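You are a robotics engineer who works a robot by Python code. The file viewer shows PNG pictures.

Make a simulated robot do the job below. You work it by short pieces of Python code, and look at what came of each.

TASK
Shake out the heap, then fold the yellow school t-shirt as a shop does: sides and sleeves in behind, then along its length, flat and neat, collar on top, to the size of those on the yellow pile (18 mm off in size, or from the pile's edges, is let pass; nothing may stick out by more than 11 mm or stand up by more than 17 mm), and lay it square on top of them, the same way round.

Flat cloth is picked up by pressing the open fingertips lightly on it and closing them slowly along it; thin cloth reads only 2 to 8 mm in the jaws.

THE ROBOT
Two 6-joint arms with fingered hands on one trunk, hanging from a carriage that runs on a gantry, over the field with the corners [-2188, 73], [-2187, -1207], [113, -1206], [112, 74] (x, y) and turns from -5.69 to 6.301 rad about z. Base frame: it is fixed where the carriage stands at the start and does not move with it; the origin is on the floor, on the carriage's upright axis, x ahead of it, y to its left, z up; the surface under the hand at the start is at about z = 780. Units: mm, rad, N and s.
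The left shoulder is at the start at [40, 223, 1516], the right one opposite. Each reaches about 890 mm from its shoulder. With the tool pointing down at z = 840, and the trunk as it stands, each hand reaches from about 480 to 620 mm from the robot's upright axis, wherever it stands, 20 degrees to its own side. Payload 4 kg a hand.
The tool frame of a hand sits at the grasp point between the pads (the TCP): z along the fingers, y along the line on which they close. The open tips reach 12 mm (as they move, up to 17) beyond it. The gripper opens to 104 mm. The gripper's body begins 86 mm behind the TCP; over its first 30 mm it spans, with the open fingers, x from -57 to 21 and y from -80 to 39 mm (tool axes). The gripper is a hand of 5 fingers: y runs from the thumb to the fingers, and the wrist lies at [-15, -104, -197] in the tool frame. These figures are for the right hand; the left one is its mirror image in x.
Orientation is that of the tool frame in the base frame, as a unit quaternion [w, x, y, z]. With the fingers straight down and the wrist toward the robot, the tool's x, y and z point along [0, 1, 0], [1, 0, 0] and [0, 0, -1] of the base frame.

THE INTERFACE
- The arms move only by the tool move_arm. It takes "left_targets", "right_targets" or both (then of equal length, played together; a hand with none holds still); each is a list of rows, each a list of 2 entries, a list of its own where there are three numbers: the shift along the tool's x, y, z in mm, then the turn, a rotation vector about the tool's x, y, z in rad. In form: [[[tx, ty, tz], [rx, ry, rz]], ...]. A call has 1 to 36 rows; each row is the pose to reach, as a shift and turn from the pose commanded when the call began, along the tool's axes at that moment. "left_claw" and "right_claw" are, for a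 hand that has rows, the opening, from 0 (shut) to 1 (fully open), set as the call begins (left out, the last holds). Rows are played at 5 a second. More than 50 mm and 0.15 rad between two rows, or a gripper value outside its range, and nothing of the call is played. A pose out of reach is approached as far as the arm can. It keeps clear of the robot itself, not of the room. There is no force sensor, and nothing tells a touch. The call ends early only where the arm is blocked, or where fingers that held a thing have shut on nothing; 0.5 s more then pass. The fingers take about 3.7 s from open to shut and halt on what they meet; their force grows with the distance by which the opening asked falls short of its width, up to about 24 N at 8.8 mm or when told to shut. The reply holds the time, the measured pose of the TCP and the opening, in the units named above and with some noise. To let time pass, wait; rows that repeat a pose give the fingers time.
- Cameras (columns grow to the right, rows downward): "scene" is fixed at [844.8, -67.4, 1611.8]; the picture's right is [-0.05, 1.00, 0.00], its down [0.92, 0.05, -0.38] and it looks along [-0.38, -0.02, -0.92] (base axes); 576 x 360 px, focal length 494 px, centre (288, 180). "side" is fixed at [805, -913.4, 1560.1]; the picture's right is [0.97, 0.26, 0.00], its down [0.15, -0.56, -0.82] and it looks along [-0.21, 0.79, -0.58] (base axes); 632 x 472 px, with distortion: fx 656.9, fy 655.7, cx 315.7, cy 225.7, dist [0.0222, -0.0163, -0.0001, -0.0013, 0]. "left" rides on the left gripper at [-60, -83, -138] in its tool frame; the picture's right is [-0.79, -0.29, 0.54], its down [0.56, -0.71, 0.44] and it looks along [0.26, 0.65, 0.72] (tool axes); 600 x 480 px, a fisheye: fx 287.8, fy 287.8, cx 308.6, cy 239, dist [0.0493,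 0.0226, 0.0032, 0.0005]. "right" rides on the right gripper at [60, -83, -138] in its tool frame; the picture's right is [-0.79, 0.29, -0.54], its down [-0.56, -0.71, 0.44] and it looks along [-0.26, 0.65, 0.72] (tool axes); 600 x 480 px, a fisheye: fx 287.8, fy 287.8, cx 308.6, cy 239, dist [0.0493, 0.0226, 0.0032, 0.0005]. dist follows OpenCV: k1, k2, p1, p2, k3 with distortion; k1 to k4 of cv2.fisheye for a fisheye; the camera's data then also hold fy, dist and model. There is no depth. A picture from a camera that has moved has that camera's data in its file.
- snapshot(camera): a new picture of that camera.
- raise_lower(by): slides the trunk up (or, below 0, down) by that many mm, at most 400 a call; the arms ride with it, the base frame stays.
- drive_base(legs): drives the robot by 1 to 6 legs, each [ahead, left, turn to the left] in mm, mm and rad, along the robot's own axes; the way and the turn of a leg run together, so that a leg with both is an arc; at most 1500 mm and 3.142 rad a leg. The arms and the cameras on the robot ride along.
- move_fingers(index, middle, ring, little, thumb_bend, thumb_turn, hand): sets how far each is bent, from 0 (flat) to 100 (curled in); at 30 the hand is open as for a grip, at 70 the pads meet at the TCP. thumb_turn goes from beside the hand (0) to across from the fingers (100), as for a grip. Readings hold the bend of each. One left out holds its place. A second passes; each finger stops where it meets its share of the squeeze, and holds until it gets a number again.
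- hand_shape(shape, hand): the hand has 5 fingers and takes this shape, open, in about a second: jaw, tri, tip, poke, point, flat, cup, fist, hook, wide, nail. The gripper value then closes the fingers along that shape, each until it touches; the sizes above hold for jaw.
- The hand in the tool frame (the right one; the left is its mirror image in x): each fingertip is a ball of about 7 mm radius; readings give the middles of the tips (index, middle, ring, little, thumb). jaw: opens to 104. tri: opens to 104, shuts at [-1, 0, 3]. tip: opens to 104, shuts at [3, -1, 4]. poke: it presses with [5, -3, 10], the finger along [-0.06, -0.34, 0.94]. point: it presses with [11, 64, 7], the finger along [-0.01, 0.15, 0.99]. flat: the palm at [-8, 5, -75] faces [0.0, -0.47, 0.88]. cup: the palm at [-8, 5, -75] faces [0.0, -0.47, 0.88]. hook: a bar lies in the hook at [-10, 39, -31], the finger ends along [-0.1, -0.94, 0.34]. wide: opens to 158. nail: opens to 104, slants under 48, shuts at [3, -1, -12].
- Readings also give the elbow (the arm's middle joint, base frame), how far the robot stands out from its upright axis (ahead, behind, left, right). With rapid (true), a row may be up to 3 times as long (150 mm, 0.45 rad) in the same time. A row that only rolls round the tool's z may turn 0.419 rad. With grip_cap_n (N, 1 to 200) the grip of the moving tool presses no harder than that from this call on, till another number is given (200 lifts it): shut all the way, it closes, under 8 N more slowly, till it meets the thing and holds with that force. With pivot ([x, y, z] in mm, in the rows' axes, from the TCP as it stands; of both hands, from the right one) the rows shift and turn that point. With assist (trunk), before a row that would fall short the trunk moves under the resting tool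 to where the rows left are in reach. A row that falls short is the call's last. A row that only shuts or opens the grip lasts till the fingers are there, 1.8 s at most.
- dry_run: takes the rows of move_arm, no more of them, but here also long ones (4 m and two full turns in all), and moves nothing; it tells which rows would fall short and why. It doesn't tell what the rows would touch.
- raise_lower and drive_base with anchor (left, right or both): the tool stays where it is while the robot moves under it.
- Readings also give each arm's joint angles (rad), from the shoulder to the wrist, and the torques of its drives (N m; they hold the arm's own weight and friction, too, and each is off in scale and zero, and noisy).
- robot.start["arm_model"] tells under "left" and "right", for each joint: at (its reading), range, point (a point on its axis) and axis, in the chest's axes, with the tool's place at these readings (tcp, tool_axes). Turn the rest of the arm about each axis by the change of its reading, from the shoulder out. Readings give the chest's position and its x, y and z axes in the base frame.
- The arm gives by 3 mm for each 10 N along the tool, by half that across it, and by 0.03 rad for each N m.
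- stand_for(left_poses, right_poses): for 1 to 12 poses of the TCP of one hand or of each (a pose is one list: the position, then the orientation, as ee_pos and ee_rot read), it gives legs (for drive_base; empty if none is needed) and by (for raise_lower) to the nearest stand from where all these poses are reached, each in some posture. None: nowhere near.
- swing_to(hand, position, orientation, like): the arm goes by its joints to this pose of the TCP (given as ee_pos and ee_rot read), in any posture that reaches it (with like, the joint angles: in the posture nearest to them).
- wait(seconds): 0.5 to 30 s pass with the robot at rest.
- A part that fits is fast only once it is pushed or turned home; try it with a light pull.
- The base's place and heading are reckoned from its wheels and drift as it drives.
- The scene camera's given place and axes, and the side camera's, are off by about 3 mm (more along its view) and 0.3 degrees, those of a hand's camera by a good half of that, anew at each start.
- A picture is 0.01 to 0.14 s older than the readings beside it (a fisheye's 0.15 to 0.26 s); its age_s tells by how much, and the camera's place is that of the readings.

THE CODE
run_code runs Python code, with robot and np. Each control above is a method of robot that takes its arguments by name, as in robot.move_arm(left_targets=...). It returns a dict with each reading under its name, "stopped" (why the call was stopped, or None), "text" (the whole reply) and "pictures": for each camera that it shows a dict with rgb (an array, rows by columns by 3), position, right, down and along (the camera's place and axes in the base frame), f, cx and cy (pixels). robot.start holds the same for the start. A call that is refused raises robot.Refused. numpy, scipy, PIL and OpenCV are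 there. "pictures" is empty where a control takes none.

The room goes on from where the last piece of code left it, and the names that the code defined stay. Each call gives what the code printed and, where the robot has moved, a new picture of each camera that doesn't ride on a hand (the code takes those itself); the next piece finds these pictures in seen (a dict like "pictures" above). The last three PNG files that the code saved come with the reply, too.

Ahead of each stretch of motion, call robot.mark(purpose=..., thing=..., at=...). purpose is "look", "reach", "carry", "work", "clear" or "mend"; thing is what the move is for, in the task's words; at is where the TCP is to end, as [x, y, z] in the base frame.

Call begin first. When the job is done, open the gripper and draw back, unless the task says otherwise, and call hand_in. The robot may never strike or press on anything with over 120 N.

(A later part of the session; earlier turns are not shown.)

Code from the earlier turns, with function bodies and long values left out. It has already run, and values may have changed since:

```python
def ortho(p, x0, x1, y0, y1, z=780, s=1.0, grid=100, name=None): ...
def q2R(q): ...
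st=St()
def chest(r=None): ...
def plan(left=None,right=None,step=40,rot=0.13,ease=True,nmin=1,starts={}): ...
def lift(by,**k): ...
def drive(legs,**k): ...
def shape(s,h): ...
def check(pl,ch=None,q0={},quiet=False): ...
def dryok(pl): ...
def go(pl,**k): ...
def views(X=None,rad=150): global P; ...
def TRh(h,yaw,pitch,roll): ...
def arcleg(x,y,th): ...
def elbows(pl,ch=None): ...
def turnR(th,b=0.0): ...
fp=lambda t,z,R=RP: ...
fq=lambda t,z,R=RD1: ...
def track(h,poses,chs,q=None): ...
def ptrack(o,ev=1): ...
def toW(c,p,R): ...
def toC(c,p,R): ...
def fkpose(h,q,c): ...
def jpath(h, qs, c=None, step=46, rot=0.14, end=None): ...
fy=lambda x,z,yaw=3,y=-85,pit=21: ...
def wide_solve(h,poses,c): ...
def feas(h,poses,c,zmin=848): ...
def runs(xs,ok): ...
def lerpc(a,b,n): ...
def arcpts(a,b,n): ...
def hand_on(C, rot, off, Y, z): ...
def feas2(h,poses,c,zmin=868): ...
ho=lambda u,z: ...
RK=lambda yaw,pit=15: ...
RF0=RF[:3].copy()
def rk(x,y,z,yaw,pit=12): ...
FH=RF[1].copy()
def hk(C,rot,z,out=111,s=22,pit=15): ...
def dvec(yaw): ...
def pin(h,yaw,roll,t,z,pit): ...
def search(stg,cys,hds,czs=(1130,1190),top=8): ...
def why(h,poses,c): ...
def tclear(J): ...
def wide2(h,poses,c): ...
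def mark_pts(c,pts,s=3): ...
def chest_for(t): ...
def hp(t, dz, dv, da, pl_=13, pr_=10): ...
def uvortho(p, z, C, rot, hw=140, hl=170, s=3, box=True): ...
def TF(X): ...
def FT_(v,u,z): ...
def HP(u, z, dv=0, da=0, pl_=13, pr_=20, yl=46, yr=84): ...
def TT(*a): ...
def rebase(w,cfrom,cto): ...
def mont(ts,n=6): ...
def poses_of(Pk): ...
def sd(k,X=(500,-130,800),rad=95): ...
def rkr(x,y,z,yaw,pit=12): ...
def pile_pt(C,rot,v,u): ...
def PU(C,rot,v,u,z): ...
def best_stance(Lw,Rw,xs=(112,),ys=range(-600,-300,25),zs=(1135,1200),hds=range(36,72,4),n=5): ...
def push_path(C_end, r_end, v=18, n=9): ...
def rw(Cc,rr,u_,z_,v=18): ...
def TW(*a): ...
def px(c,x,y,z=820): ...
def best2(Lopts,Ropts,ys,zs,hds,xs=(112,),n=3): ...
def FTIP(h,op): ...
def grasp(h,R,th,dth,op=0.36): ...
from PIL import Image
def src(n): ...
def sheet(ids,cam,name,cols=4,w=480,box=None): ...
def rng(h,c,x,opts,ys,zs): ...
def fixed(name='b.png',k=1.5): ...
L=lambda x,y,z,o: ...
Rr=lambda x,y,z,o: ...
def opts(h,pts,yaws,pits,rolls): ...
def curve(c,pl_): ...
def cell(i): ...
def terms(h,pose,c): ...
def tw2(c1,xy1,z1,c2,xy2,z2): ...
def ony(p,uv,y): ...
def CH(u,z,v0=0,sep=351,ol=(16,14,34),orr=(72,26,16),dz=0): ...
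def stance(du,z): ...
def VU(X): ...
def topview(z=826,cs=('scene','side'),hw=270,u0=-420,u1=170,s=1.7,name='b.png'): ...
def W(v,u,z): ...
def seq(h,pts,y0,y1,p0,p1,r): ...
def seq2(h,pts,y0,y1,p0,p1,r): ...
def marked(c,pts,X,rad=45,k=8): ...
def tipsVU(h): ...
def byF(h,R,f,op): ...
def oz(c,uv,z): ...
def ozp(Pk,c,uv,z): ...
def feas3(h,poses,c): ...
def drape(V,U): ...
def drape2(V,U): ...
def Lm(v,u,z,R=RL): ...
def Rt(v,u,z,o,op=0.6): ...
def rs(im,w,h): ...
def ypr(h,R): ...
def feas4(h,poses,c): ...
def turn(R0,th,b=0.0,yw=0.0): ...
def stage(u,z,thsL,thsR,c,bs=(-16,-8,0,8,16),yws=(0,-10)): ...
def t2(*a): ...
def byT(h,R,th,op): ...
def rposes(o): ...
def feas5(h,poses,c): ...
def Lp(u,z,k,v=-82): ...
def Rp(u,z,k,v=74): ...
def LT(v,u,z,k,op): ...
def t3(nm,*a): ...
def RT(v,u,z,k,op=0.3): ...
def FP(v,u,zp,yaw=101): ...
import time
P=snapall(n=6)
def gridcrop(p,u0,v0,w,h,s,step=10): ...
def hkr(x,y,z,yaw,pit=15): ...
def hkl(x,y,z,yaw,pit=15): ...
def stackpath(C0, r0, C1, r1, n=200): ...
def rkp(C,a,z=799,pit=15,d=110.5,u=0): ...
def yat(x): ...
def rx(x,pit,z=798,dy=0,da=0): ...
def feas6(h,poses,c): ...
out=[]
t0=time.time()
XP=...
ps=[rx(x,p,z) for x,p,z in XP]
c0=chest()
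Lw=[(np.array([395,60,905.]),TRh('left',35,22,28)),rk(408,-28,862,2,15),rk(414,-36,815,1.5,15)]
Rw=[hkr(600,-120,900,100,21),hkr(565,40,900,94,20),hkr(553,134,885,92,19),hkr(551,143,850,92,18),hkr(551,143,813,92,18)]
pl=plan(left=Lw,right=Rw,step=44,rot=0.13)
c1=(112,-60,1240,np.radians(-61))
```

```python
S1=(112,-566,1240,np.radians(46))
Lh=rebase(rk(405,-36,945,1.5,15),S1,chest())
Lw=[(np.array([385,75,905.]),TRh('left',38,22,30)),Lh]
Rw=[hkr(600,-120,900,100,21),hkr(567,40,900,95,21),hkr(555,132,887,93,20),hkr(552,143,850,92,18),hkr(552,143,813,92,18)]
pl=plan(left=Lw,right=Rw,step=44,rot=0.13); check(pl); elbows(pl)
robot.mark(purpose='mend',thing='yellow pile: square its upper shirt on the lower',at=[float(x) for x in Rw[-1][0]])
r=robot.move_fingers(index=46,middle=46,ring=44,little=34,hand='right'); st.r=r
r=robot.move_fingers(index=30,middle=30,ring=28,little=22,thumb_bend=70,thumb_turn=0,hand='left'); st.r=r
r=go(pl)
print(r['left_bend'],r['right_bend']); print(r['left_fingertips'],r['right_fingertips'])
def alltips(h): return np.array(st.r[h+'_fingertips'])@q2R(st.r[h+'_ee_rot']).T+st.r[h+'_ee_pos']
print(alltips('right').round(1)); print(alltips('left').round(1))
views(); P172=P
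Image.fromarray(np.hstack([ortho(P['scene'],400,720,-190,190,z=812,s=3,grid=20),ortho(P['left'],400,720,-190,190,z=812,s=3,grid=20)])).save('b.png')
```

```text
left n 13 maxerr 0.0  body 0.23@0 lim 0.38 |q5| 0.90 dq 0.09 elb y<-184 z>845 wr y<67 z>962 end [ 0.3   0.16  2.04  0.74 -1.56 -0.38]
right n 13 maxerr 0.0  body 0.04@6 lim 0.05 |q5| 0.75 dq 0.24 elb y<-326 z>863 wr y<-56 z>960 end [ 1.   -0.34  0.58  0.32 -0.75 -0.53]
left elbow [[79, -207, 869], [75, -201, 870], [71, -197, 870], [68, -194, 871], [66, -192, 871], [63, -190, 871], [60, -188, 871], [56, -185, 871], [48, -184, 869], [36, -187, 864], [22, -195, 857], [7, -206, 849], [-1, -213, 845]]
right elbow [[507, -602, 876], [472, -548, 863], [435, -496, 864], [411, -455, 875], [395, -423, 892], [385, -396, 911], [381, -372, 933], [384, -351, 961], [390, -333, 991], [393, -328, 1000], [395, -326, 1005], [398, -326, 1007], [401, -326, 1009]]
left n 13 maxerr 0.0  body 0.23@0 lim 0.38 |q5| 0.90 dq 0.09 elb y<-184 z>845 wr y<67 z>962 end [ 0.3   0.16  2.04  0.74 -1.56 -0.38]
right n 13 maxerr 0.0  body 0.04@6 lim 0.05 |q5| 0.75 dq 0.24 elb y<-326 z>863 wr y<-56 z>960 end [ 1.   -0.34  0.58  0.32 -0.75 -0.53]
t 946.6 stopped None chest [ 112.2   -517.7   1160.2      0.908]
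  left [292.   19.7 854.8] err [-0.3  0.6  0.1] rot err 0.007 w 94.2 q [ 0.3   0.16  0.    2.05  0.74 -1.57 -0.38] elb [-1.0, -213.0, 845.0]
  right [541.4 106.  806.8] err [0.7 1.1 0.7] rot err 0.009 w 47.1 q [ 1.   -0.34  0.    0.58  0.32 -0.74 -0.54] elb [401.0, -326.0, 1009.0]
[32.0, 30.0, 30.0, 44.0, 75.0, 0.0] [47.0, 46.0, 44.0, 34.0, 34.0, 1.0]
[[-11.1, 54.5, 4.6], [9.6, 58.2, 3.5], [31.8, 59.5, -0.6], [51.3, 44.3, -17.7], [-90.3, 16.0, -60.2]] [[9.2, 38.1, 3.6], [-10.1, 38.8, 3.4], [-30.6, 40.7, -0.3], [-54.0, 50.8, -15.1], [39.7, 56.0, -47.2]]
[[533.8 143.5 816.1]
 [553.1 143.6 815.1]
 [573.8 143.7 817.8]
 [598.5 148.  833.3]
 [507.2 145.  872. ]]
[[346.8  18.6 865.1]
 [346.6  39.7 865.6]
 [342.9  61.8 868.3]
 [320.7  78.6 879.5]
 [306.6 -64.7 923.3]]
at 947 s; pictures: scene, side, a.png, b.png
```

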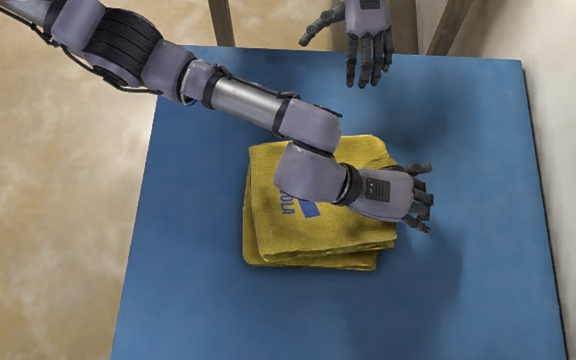

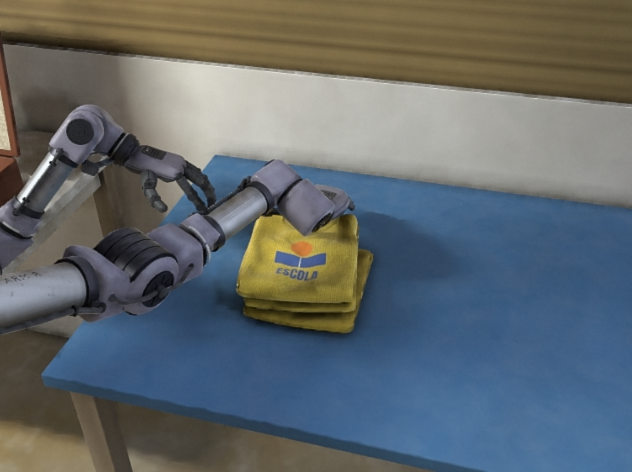

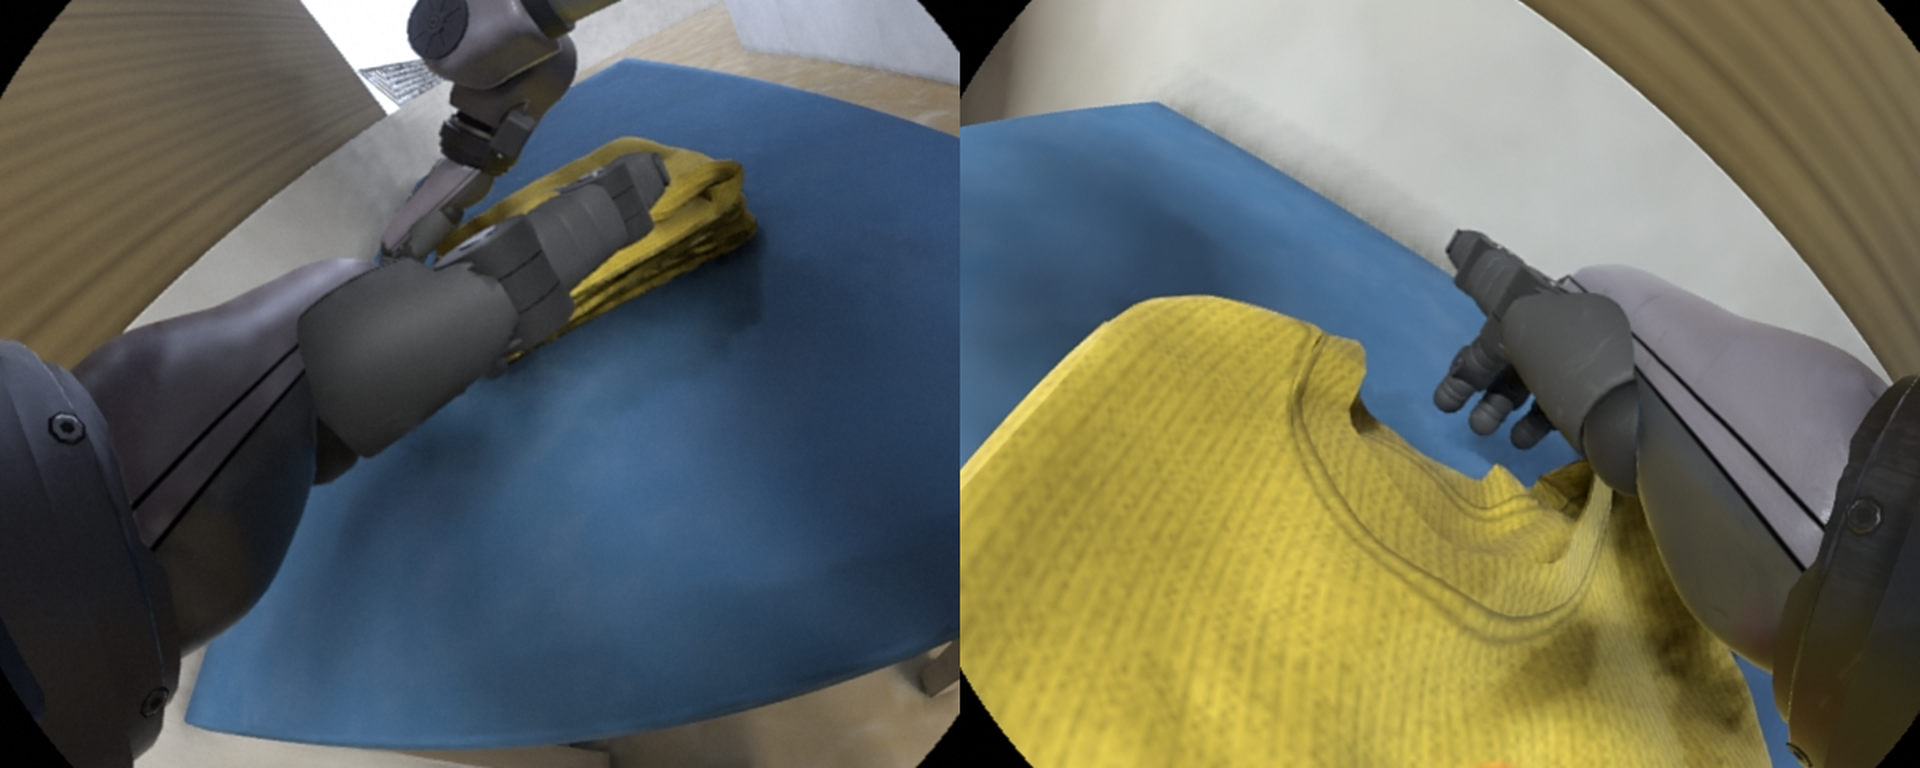

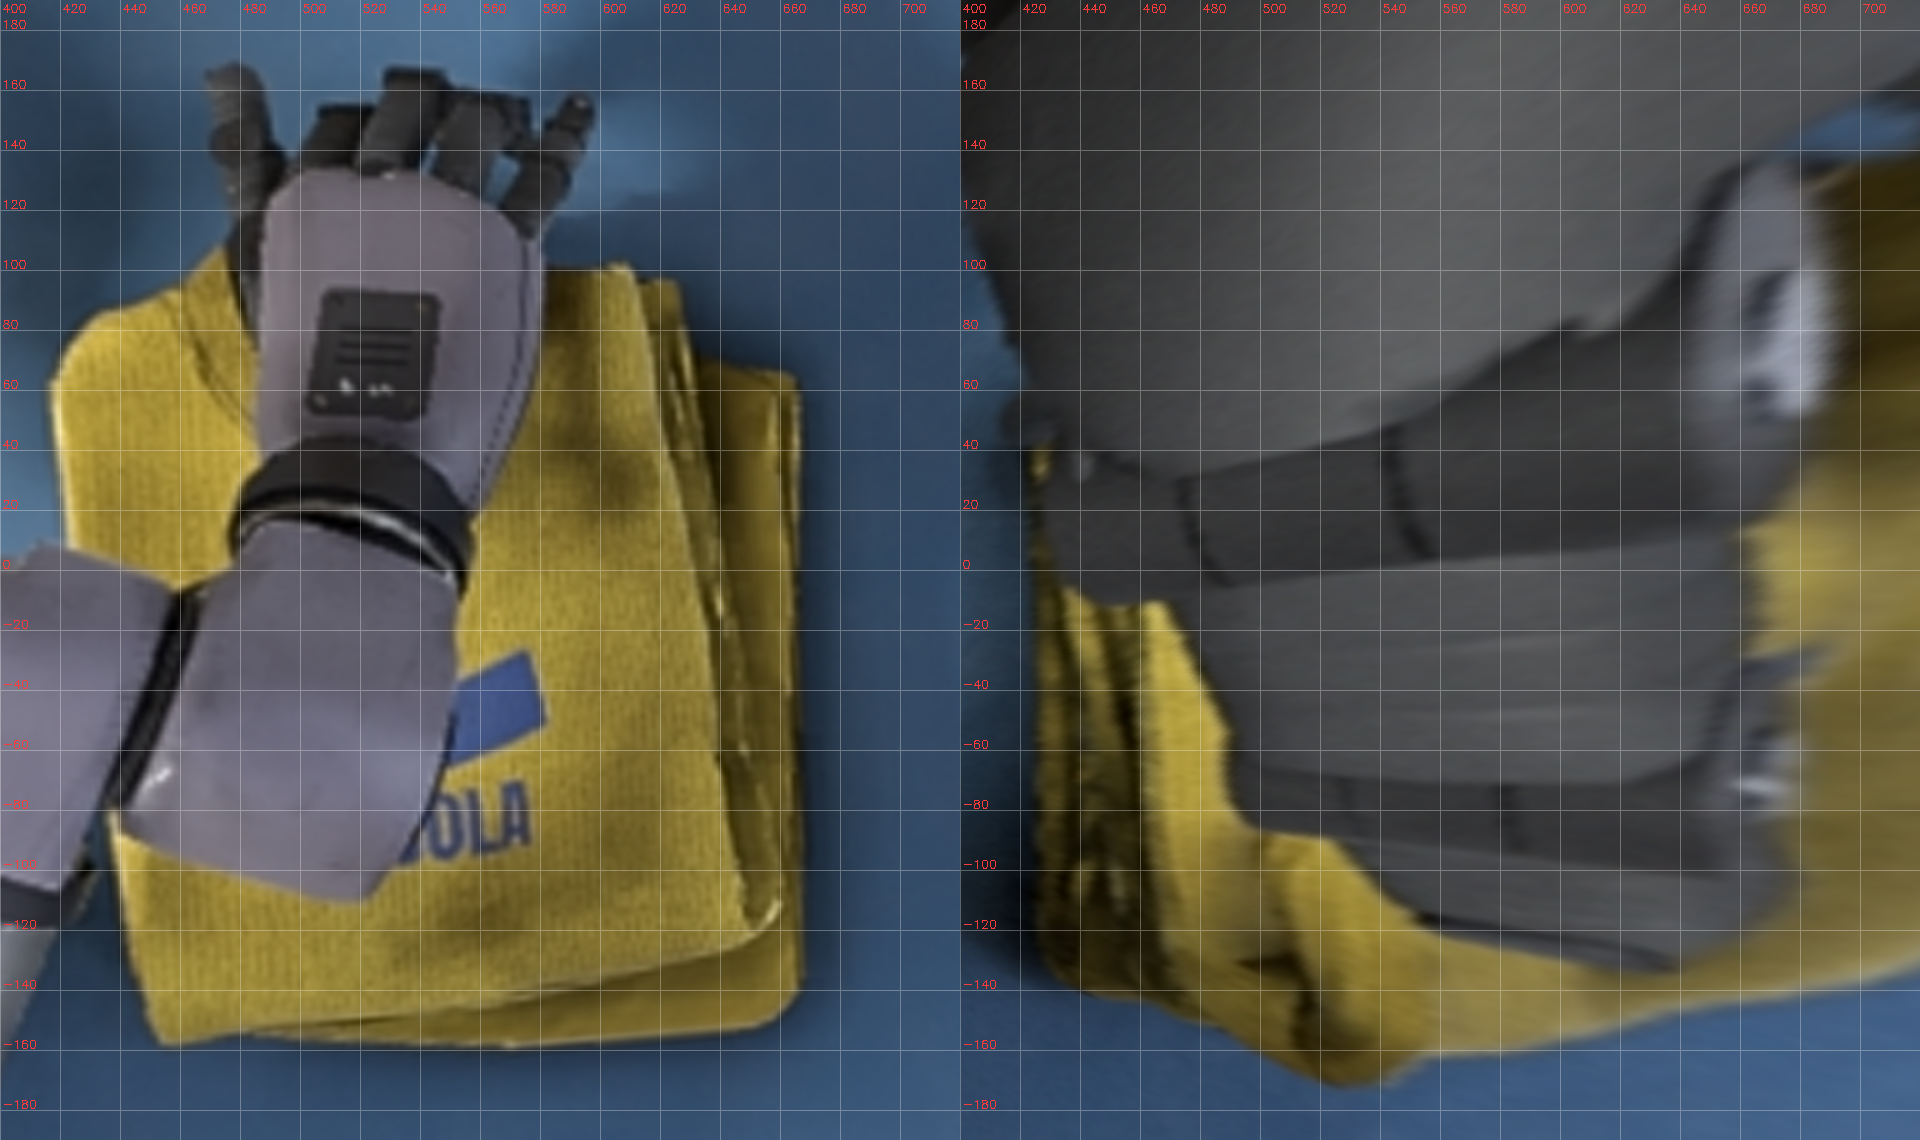

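```python
Rw=[hkr(552,124,810.5,92,18),hkr(562,111,810.5,92,18),hkr(574,99,810.5,92,18)]
robot.mark(purpose='mend',thing='yellow pile: square its upper shirt on the lower',at=[float(x) for x in Rw[-1][0]])
r=robot.move_fingers(thumb_bend=0,thumb_turn=0,hand='left'); st.r=r
r=go(plan(right=Rw,step=9,rot=0.05))
print(r['left_bend'],r['right_bend']); print(r['left_fingertips'])
print(alltips('right').round(1))
views(); P173=P
Image.fromarray(np.hstack([ortho(P['scene'],400,720,-190,150,z=812,s=3,grid=20),ortho(P['side'],400,720,-190,150,z=805,s=3,grid=20)])).save('b.png')
```

```text
right n 7 maxerr 0.0  body 0.05@2 lim 0.06 |q5| 0.77 dq 0.09 elb y<-330 z>958 wr y<-61 z>957 end [ 0.82 -0.29  0.92  0.32 -0.93 -0.55]
t 949.8 stopped None chest [ 112.    -517.9   1160.2      0.908]
  left [292.2  19.6 855. ] err [-0.1  0.5  0.3] rot err 0.004 w 153.5 q [ 0.31  0.16  0.    2.04  0.74 -1.57 -0.38] elb [-0.0, -212.0, 845.0]
  right [563.6  61.7 804.4] err [0.9 0.8 0.8] rot err 0.007 w 47.1 q [ 0.82 -0.29  0.    0.92  0.32 -0.93 -0.55] elb [396.0, -356.0, 958.0]
[32.0, 30.0, 28.0, 21.0, 0.0, 0.0] [47.0, 46.0, 44.0, 34.0, 34.0, 1.0]
[[-10.7, 55.1, 3.9], [9.6, 58.2, 3.5], [31.0, 62.7, 0.4], [56.1, 60.7, -21.7], [-107.3, -46.7, -90.8]]
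[[556.   99.2 813.6]
 [575.3  99.3 812.7]
 [594.5 100.  815. ]
 [620.7 103.7 830.8]
 [529.4 100.8 869.5]]
at 950 s; pictures: scene, side, a.png, b.png
```

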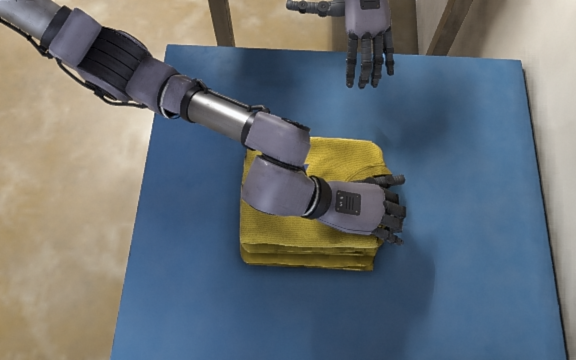

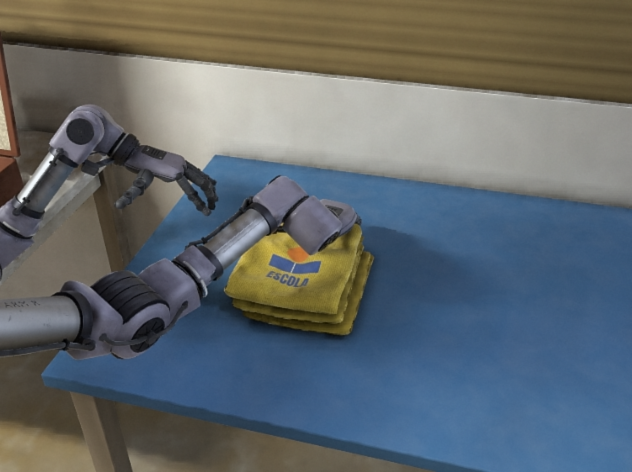

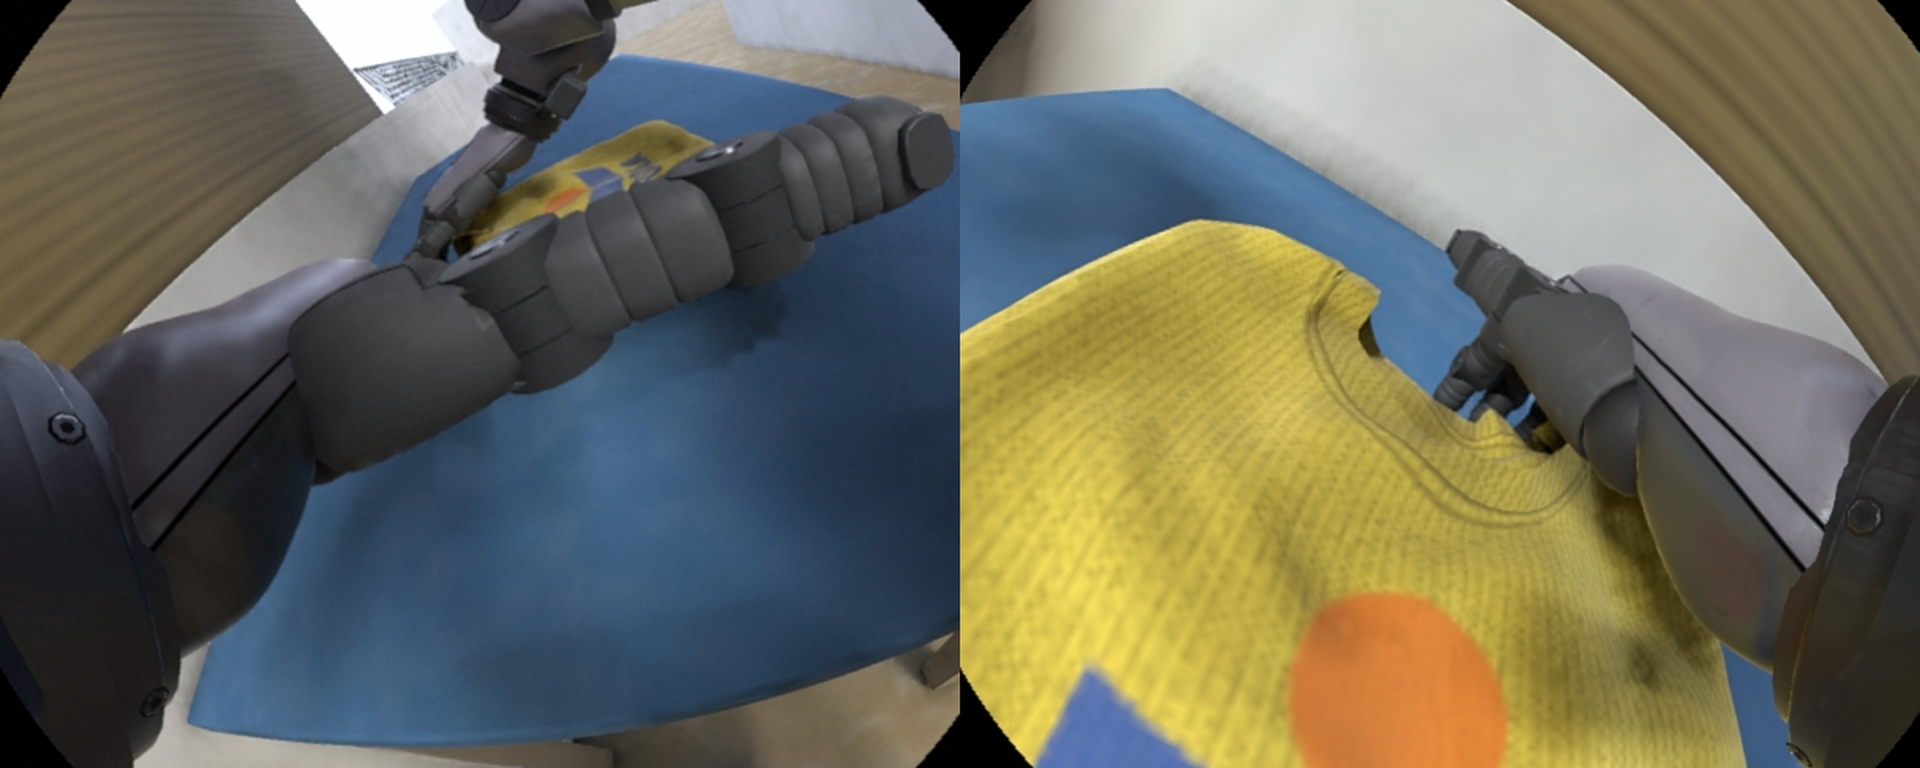

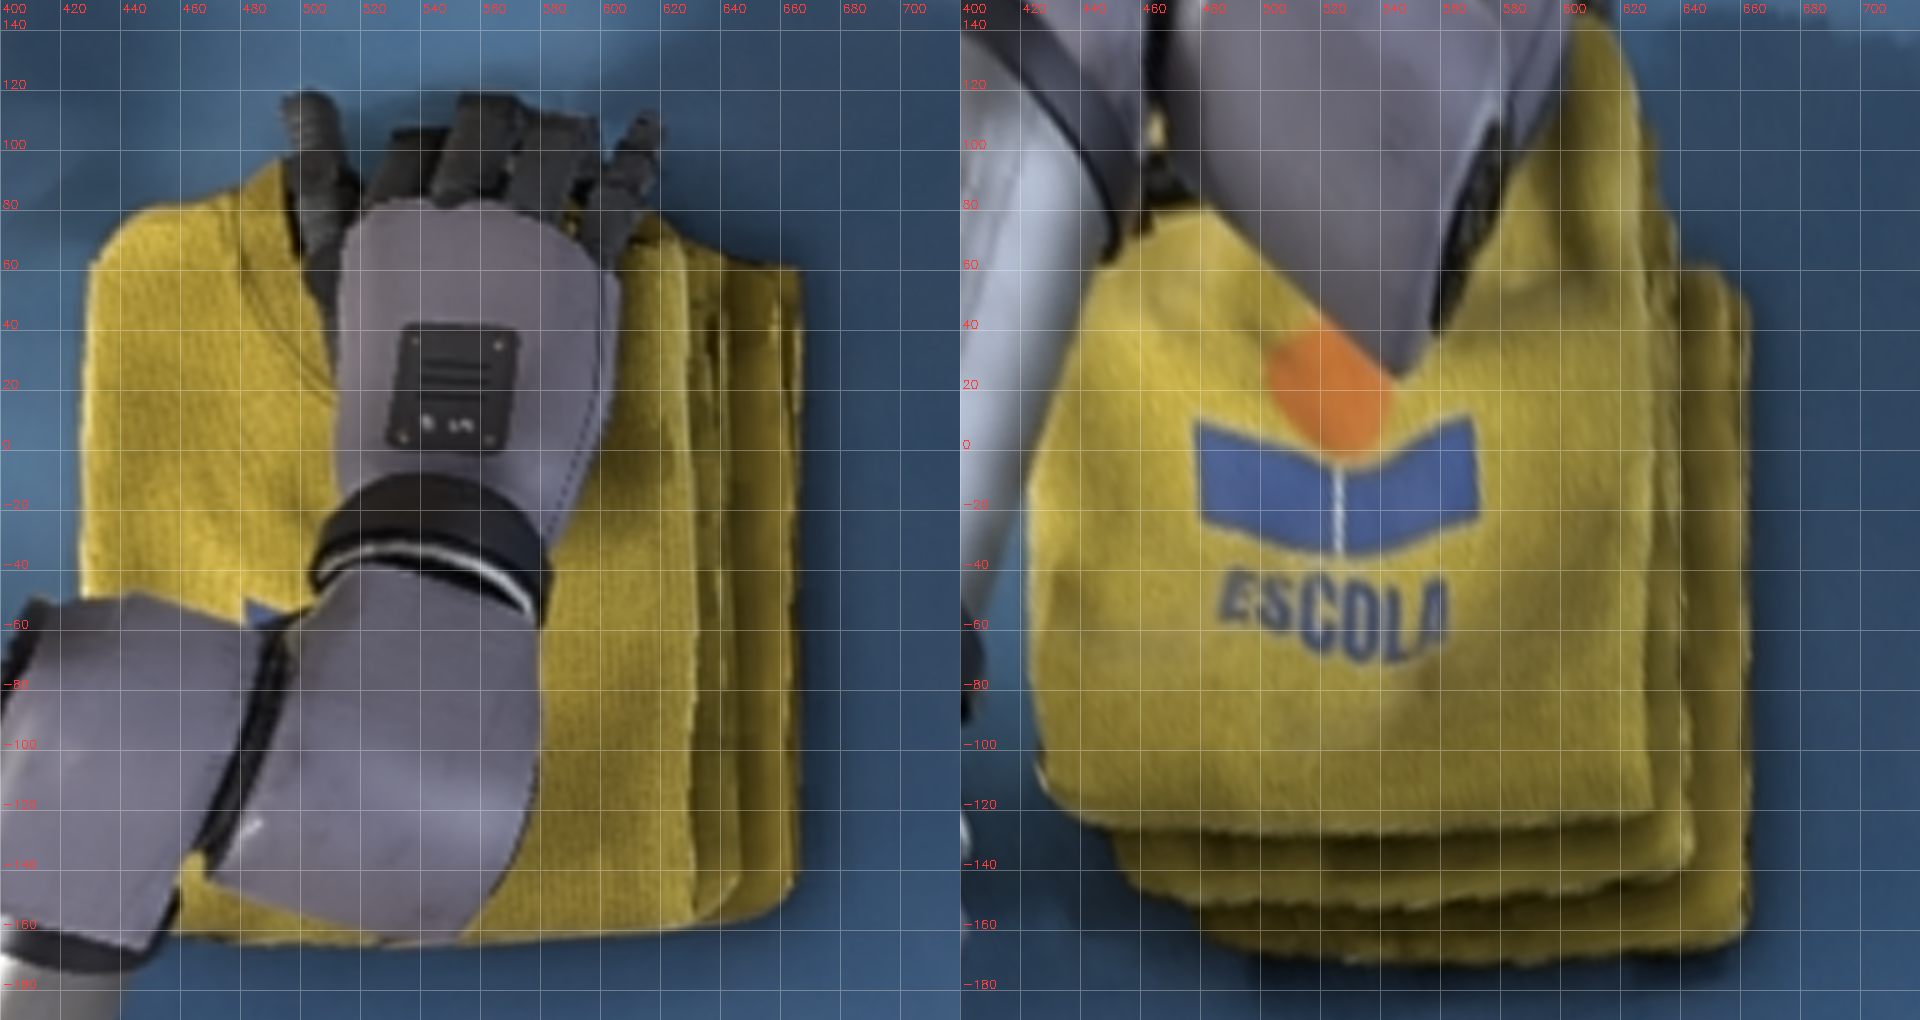

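```python
print(st.cmd['right'][0])
for pk,yw,pt in (((600,-120,-40),20,45),((620,-60,0),30,50),((620,30,120),72,32),((640,-100,20),25,55)):
    print(pk,yw,pt)
    for c in (chest(),S1,(112,-60,1240,np.radians(-61)),(112,-60,1020,np.radians(-62))):
        w=toW(c,pk,TRh('right',yw,pt,0)); print('    ',w[0].round(),terms('right',w,c))
```

```text
[562.681  60.892 803.564]
(600, -120, -40) 20 45
     [ 576. -119. 1120.] m -1.00 lim 0.02 body -0.07 q [ 0.66 -0.38  2.18  0.06 -1.47 -0.32] elb [ 347 -371  927] wr [ 525 -327 1186]
     [ 615. -218. 1200.] m -1.00 lim 0.02 body -0.07 q [ 0.66 -0.38  2.18  0.06 -1.47 -0.32] elb [ 361 -444 1007] wr [ 543 -420 1266]
     [ 298. -643. 1200.] m -1.00 lim 0.02 body -0.07 q [ 0.66 -0.38  2.18  0.06 -1.47 -0.32] elb [ 155 -334 1007] wr [ 126 -515 1266]
     [ 288. -646.  980.] m -1.00 lim 0.02 body -0.07 q [ 0.66 -0.38  2.18  0.06 -1.47 -0.32] elb [ 151 -335  787] wr [ 118 -515 1046]
(620, -60, 0) 30 50
     [ 541.  -66. 1160.] m -1.00 lim 0.02 body -0.03 q [ 0.76 -0.38  2.07  0.2  -1.42 -0.35] elb [ 360 -355  949] wr [ 534 -290 1206]
     [ 586. -162. 1240.] m -1.00 lim 0.02 body -0.03 q [ 0.76 -0.38  2.07  0.2  -1.42 -0.35] elb [ 376 -430 1028] wr [ 556 -384 1286]
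     [ 360. -631. 1240.] m -1.00 lim 0.02 body -0.03 q [ 0.76 -0.38  2.07  0.2  -1.42 -0.35] elb [ 165 -352 1028] wr [ 156 -538 1286]
     [ 350. -636. 1020.] m -1.00 lim 0.02 body -0.03 q [ 0.76 -0.38  2.07  0.2  -1.42 -0.35] elb [ 160 -353  808] wr [ 148 -538 1066]
(620, 30, 120) 72 32
     [ 470.  -11. 1280.] m 0.20 lim 0.20 body 0.20 q [ 1.42 -0.2   1.33  0.95 -1.75 -0.36] elb [ 465 -315 1138] wr [ 590 -163 1392]
     [ 521.  -99. 1360.] m 0.20 lim 0.20 body 0.20 q [ 1.42 -0.2   1.33  0.95 -1.75 -0.36] elb [ 485 -401 1218] wr [ 625 -263 1472]
     [ 439. -588. 1360.] m 0.20 lim 0.20 body 0.20 q [ 1.42 -0.2   1.33  0.95 -1.75 -0.36] elb [ 161 -465 1218] wr [ 252 -639 1472]
     [ 430. -593. 1140.] m 0.20 lim 0.20 body 0.20 q [ 1.42 -0.2   1.33  0.95 -1.75 -0.36] elb [ 154 -465  998] wr [ 242 -642 1252]
(640, -100, 20) 25 55
     [ 585.  -75. 1180.] m 0.09 lim 0.09 body 0.04 q [ 0.77 -0.31  2.05  0.23 -1.29 -0.28] elb [ 383 -362  946] wr [ 550 -294 1208]
     [ 629. -175. 1260.] m 0.09 lim 0.09 body 0.04 q [ 0.77 -0.31  2.05  0.23 -1.29 -0.28] elb [ 398 -439 1026] wr [ 571 -389 1288]
     [ 335. -668. 1260.] m 0.09 lim 0.09 body 0.04 q [ 0.77 -0.31  2.05  0.23 -1.29 -0.28] elb [ 150 -370 1026] wr [ 147 -550 1288]
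     [ 324. -672. 1040.] m -1.04 lim 0.09 body 0.04 q [ 0.77 -0.31  2.05  0.23 -1.29 -0.28] elb [ 144 -371  806] wr [ 138 -551 1068]
at 950 s; pictures: none, as the robot has not moved
```

```python
best=[]
for pk in [(620,-120,100),(640,-160,100),(600,-160,120),(640,-100,130),(660,-160,60),(620,-200,80)]:
    for yw in (35,50):
        for pt in (35,50):
            c=(112,-60,1020,np.radians(-62)); w=toW(c,pk,TRh('right',yw,pt,0)); m,Q,J=feas2('right',[w],c)
            best.append((round(float(m[0]),2),pk,yw,pt,J[0,2].round().tolist()))
best.sort(key=lambda a:-a[0])
for b in best[:8]: print(b)
```

```text
(0.52, (620, -120, 100), 50, 50, [44.0, -495.0, 879.0])
(0.49, (640, -160, 100), 35, 50, [53.0, -489.0, 873.0])
(0.44, (600, -160, 120), 35, 50, [50.0, -493.0, 878.0])
(0.44, (640, -100, 130), 50, 50, [75.0, -496.0, 912.0])
(0.37, (640, -160, 100), 50, 50, [7.0, -512.0, 890.0])
(0.36, (660, -160, 60), 50, 35, [40.0, -513.0, 918.0])
(0.35, (660, -160, 60), 50, 50, [5.0, -503.0, 870.0])
(0.34, (660, -160, 60), 35, 35, [75.0, -491.0, 900.0])
at 950 s; pictures: none, as the robot has not moved
```

```python
park=toW(chest(),(640,-100,130),TRh('right',50,50,0))
Rw=[hkr(574,111,814,92,18),hkr(574,119,860,92,20),hkr(580,105,950,94,26),(np.array([600,10,1100.]),TRh('right',98,38,2)),park]
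pl=plan(right=Rw,step=45,rot=0.13)
robot.mark(purpose='clear',thing='yellow pile',at=[float(x) for x in park[0]])
r=go(pl)
start=rk(414,-40,803,1.0,15)
robot.mark(purpose='reach',thing='yellow pile: push it back to its place',at=[float(x) for x in start[0]])
lift(80)
shape('flat','left')
drive([arcleg(111.5,S1[1],S1[3])])
r=robot.move_fingers(index=30,middle=30,ring=28,little=22,hand='left'); st.r=r
print(r['left_bend'],r['left_fingertips']); print(alltips('left').round())
views(); P174=P
Image.fromarray(np.hstack([ortho(P['scene'],400,720,-190,150,z=812,s=3,grid=20),ortho(P['left'],400,720,-190,150,z=805,s=3,grid=20)])).save('b.png')
```

```text
right n 13 maxerr 0.0  body 0.08@1 lim 0.09 |q5| 0.90 dq 0.14 elb y<-344 z>973 wr y<-86 z>967 end [ 1.16  0.04  1.76  0.92 -1.48 -0.16]
t 952.9 stopped None chest [ 112.    -517.8   1160.2      0.908]
  left [292.1  19.6 855. ] err [-0.2  0.5  0.3] rot err 0.004 w 153.9 q [ 0.31  0.16  0.    2.04  0.74 -1.57 -0.38] elb [-0.0, -212.0, 845.0]
  right [ 585.2  -74.8 1290.8] err [0.4 0.3 0.6] rot err 0.003 w 47.1 q [ 1.17  0.04  0.    1.76  0.92 -1.48 -0.16] elb [526.0, -374.0, 1053.0]
t 954.4 stopped None chest [ 112.    -518.    1240.6      0.908]
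  left [291.9  19.5 933.9] err [0. 0. 0.] rot err 0.000 w 153.9 q [ 0.3   0.16  0.    2.04  0.74 -1.56 -0.38] elb [-1.0, -213.0, 925.0]
  right [ 585.3  -74.9 1370.2] err [0. 0. 0.] rot err 0.000 w 47.1 q [ 1.16  0.04  0.    1.76  0.92 -1.48 -0.16] elb [526.0, -374.0, 1133.0]
left flat [2.0, 3.0, 2.0, 4.0, 32.0, 0.0] [[-14.8, 92.8, -20.3], [10.1, 102.0, -14.4], [34.8, 94.9, -21.2], [58.3, 71.0, -32.2], [-48.8, 52.1, -47.5]] 0.0
t 956.9 stopped None chest [ 112.    -565.8   1240.5      0.802]
  left [347.6 -50.1 934.5] err [0. 0. 0.] rot err 0.000 w 0.0 q [ 0.31  0.16  0.    2.04  0.74 -1.57 -0.38] elb [32.0, -250.0, 926.0]
  right [ 629.2 -174.9 1370.5] err [0. 0. 0.] rot err 0.000 w 47.1 q [ 1.17  0.04  0.    1.76  0.92 -1.48 -0.16] elb [539.0, -466.0, 1133.0]
[27.0, 24.0, 28.0, 21.0, 74.0, 0.0] [[-12.2, 64.8, 0.6], [9.7, 69.1, 3.6], [30.6, 63.3, -1.8], [56.3, 60.9, -22.1], [-39.6, 57.6, -46.9]]
[[411. -57. 951.]
 [414. -35. 948.]
 [406. -14. 950.]
 [397.  12. 967.]
 [394. -82. 997.]]
at 958 s; pictures: scene, side, a.png, b.png
```

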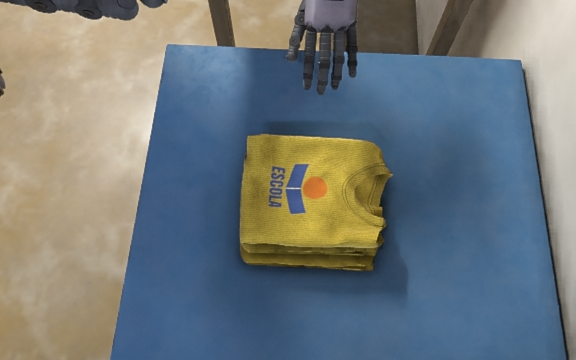

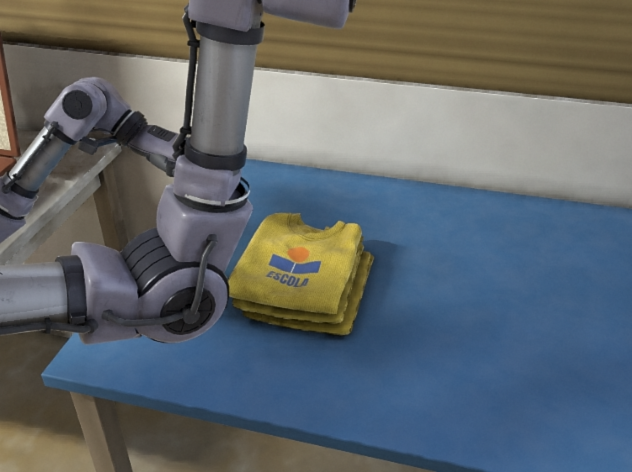

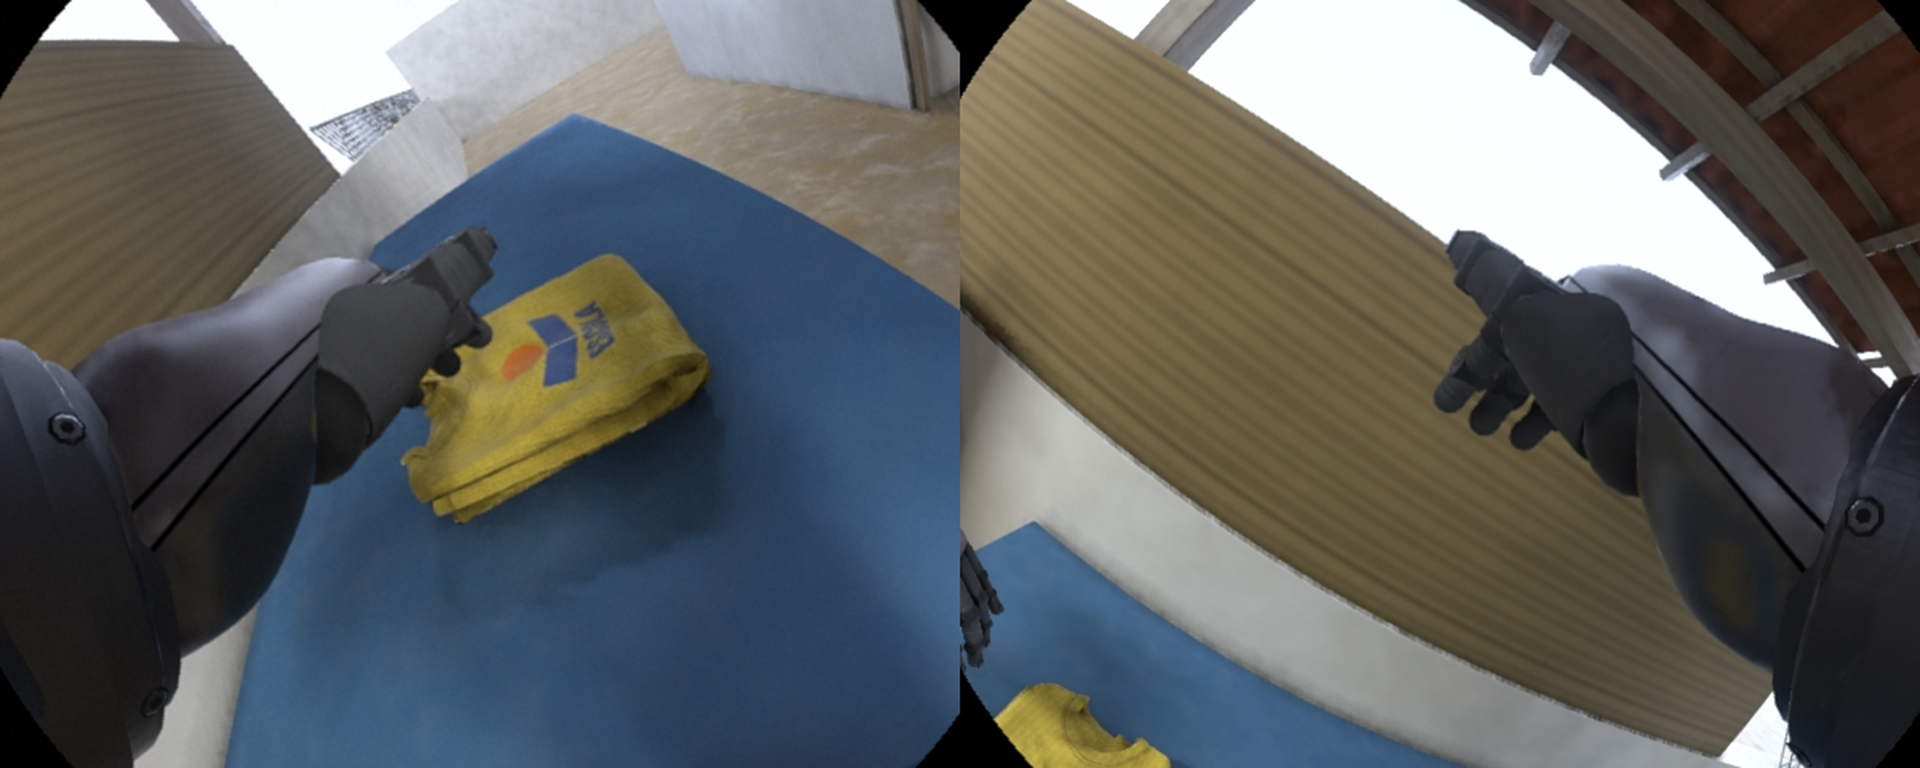

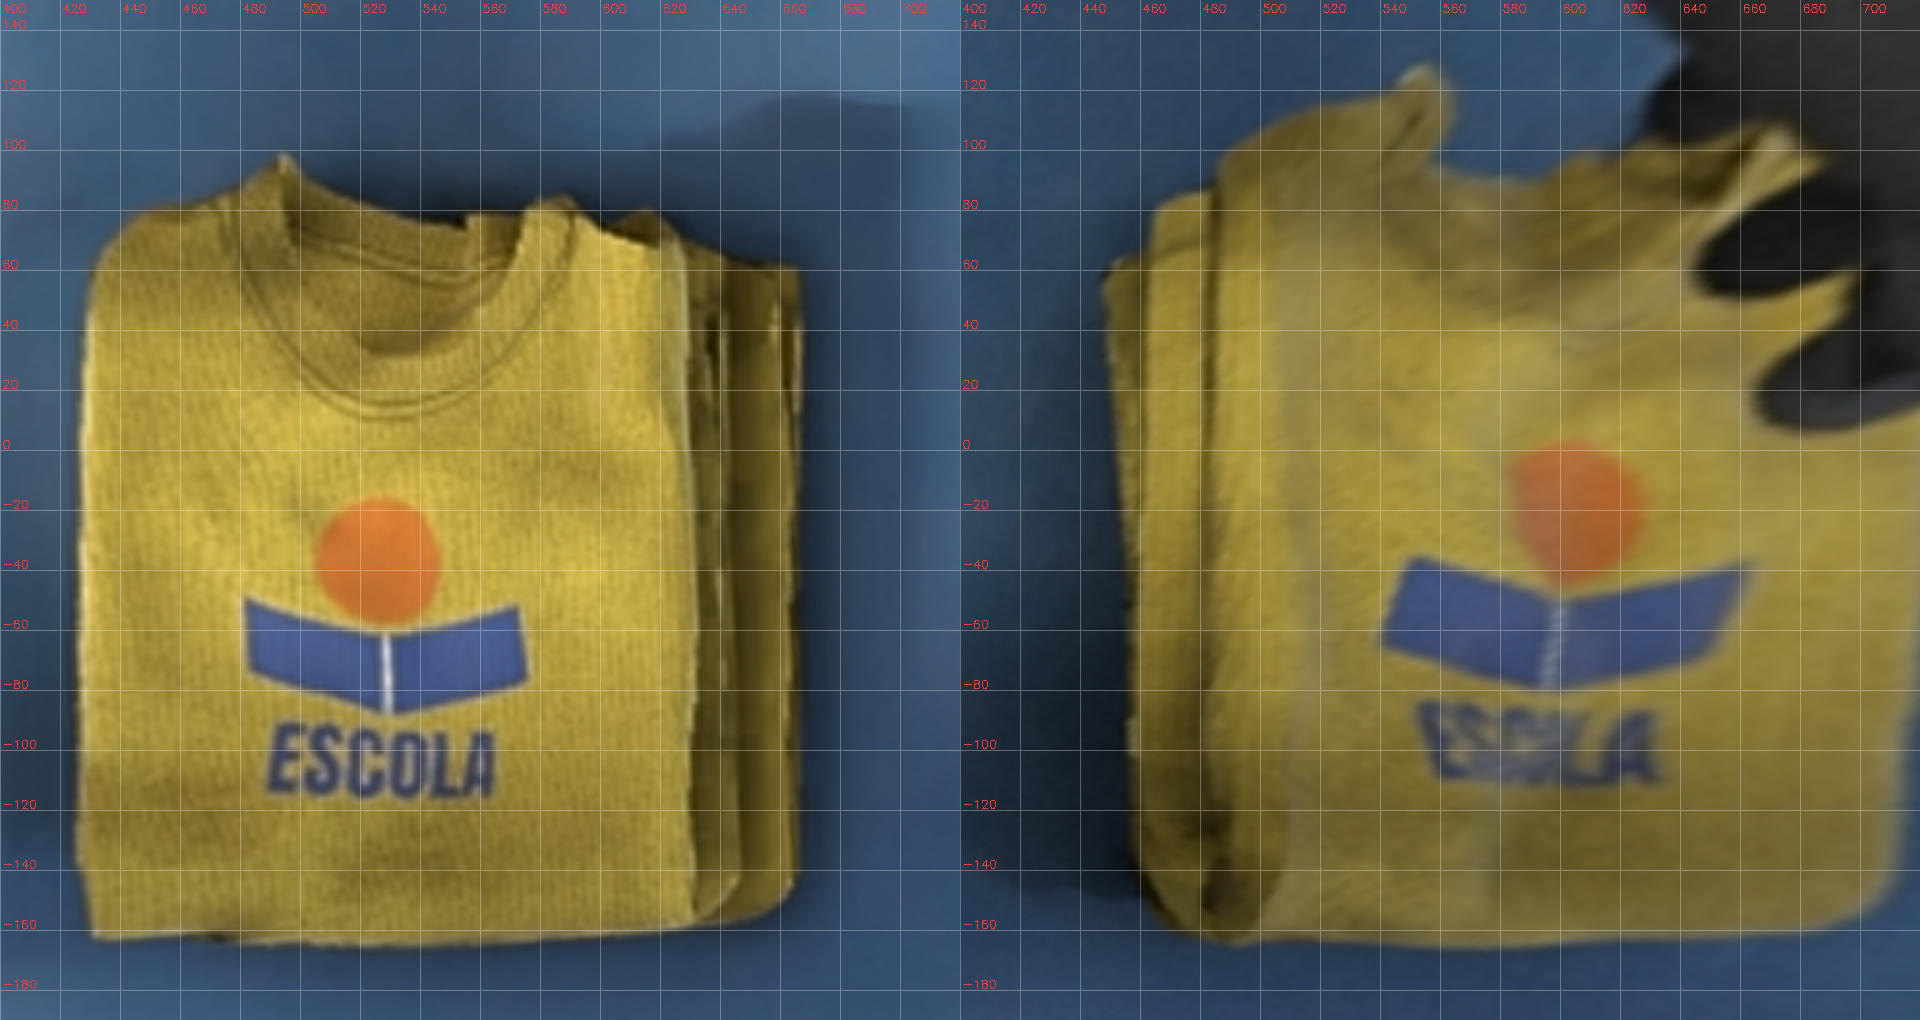

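```python
SP=stackpath((560,-37),0.5,(1310,-80),-5.0)
def rx(x,pit,z=799,dy=0,da=0):
    y,a=yat(x); return rk(x,y+dy,z,a+da,pit)
Lw=[rk(410,-38,860,0.8,17),rk(414,-38,808,0.8,17)]
L=plan(left=Lw,step=40,rot=0.1)['left']
L+=[rk(x,-38,z,0.7,17) for x,z in ((421,803.5),(428,803),(435,803),(443,803),(451,802.5))]
L+=[rx(x,17,z) for x,z in ((460,802),(471,801),(484,800.5),(499,800),(515,800),(531,800),(547,800),(563,800),(577,800),(586,800),(590,800))]
robot.mark(purpose='carry',thing='yellow pile with the folded t-shirt: back to its place',at=[float(x) for x in L[-1][0]])
r=go(dict(left=L))
print(r['left_bend'],r['left_fingertips']); print(alltips('left').round(1)); print(yat(590))
views(); P175=P
Image.fromarray(np.hstack([ortho(P['scene'],520,840,-190,150,z=812,s=3,grid=20),ortho(P['side'],520,840,-190,150,z=805,s=3,grid=20)])).save('b.png')
```

```text
left n 21 maxerr 0.0  body 0.14@17 lim 0.25 |q5| 1.05 dq 0.09 elb y<-258 z>909 wr y<-16 z>944 end [ 0.61 -0.15  1.07  0.61 -1.05 -0.86]
t 962.9 stopped None chest [ 111.7   -565.6   1240.6      0.802]
  left [531.8 -43.6 789.4] err [-0.2  1.   2. ] rot err 0.007 w 42.2 q [ 0.61 -0.15  0.    1.08  0.61 -1.05 -0.86] elb [168.0, -260.0, 978.0]
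  right [ 628.9 -174.8 1370.6] err [-0.3  0.1  0.1] rot err 0.000 w 47.1 q [ 1.17  0.04  0.    1.76  0.92 -1.48 -0.16] elb [538.0, -467.0, 1133.0]
[30.0, 29.0, 28.0, 21.0, 74.0, 0.0] [[-10.7, 59.1, 3.3], [10.3, 59.9, 5.0], [30.8, 61.8, -0.1], [56.3, 60.9, -22.1], [-38.4, 56.6, -47.1]]
[[589.2 -53.4 804.6]
 [590.5 -32.6 801.7]
 [590.9 -11.8 805.6]
 [583.6  15.2 824.5]
 [571.7 -77.6 853.8]]
(np.float64(-34.10812559427911), np.float64(-2.7438806619668816))
at 963 s; pictures: scene, side, a.png, b.png
```

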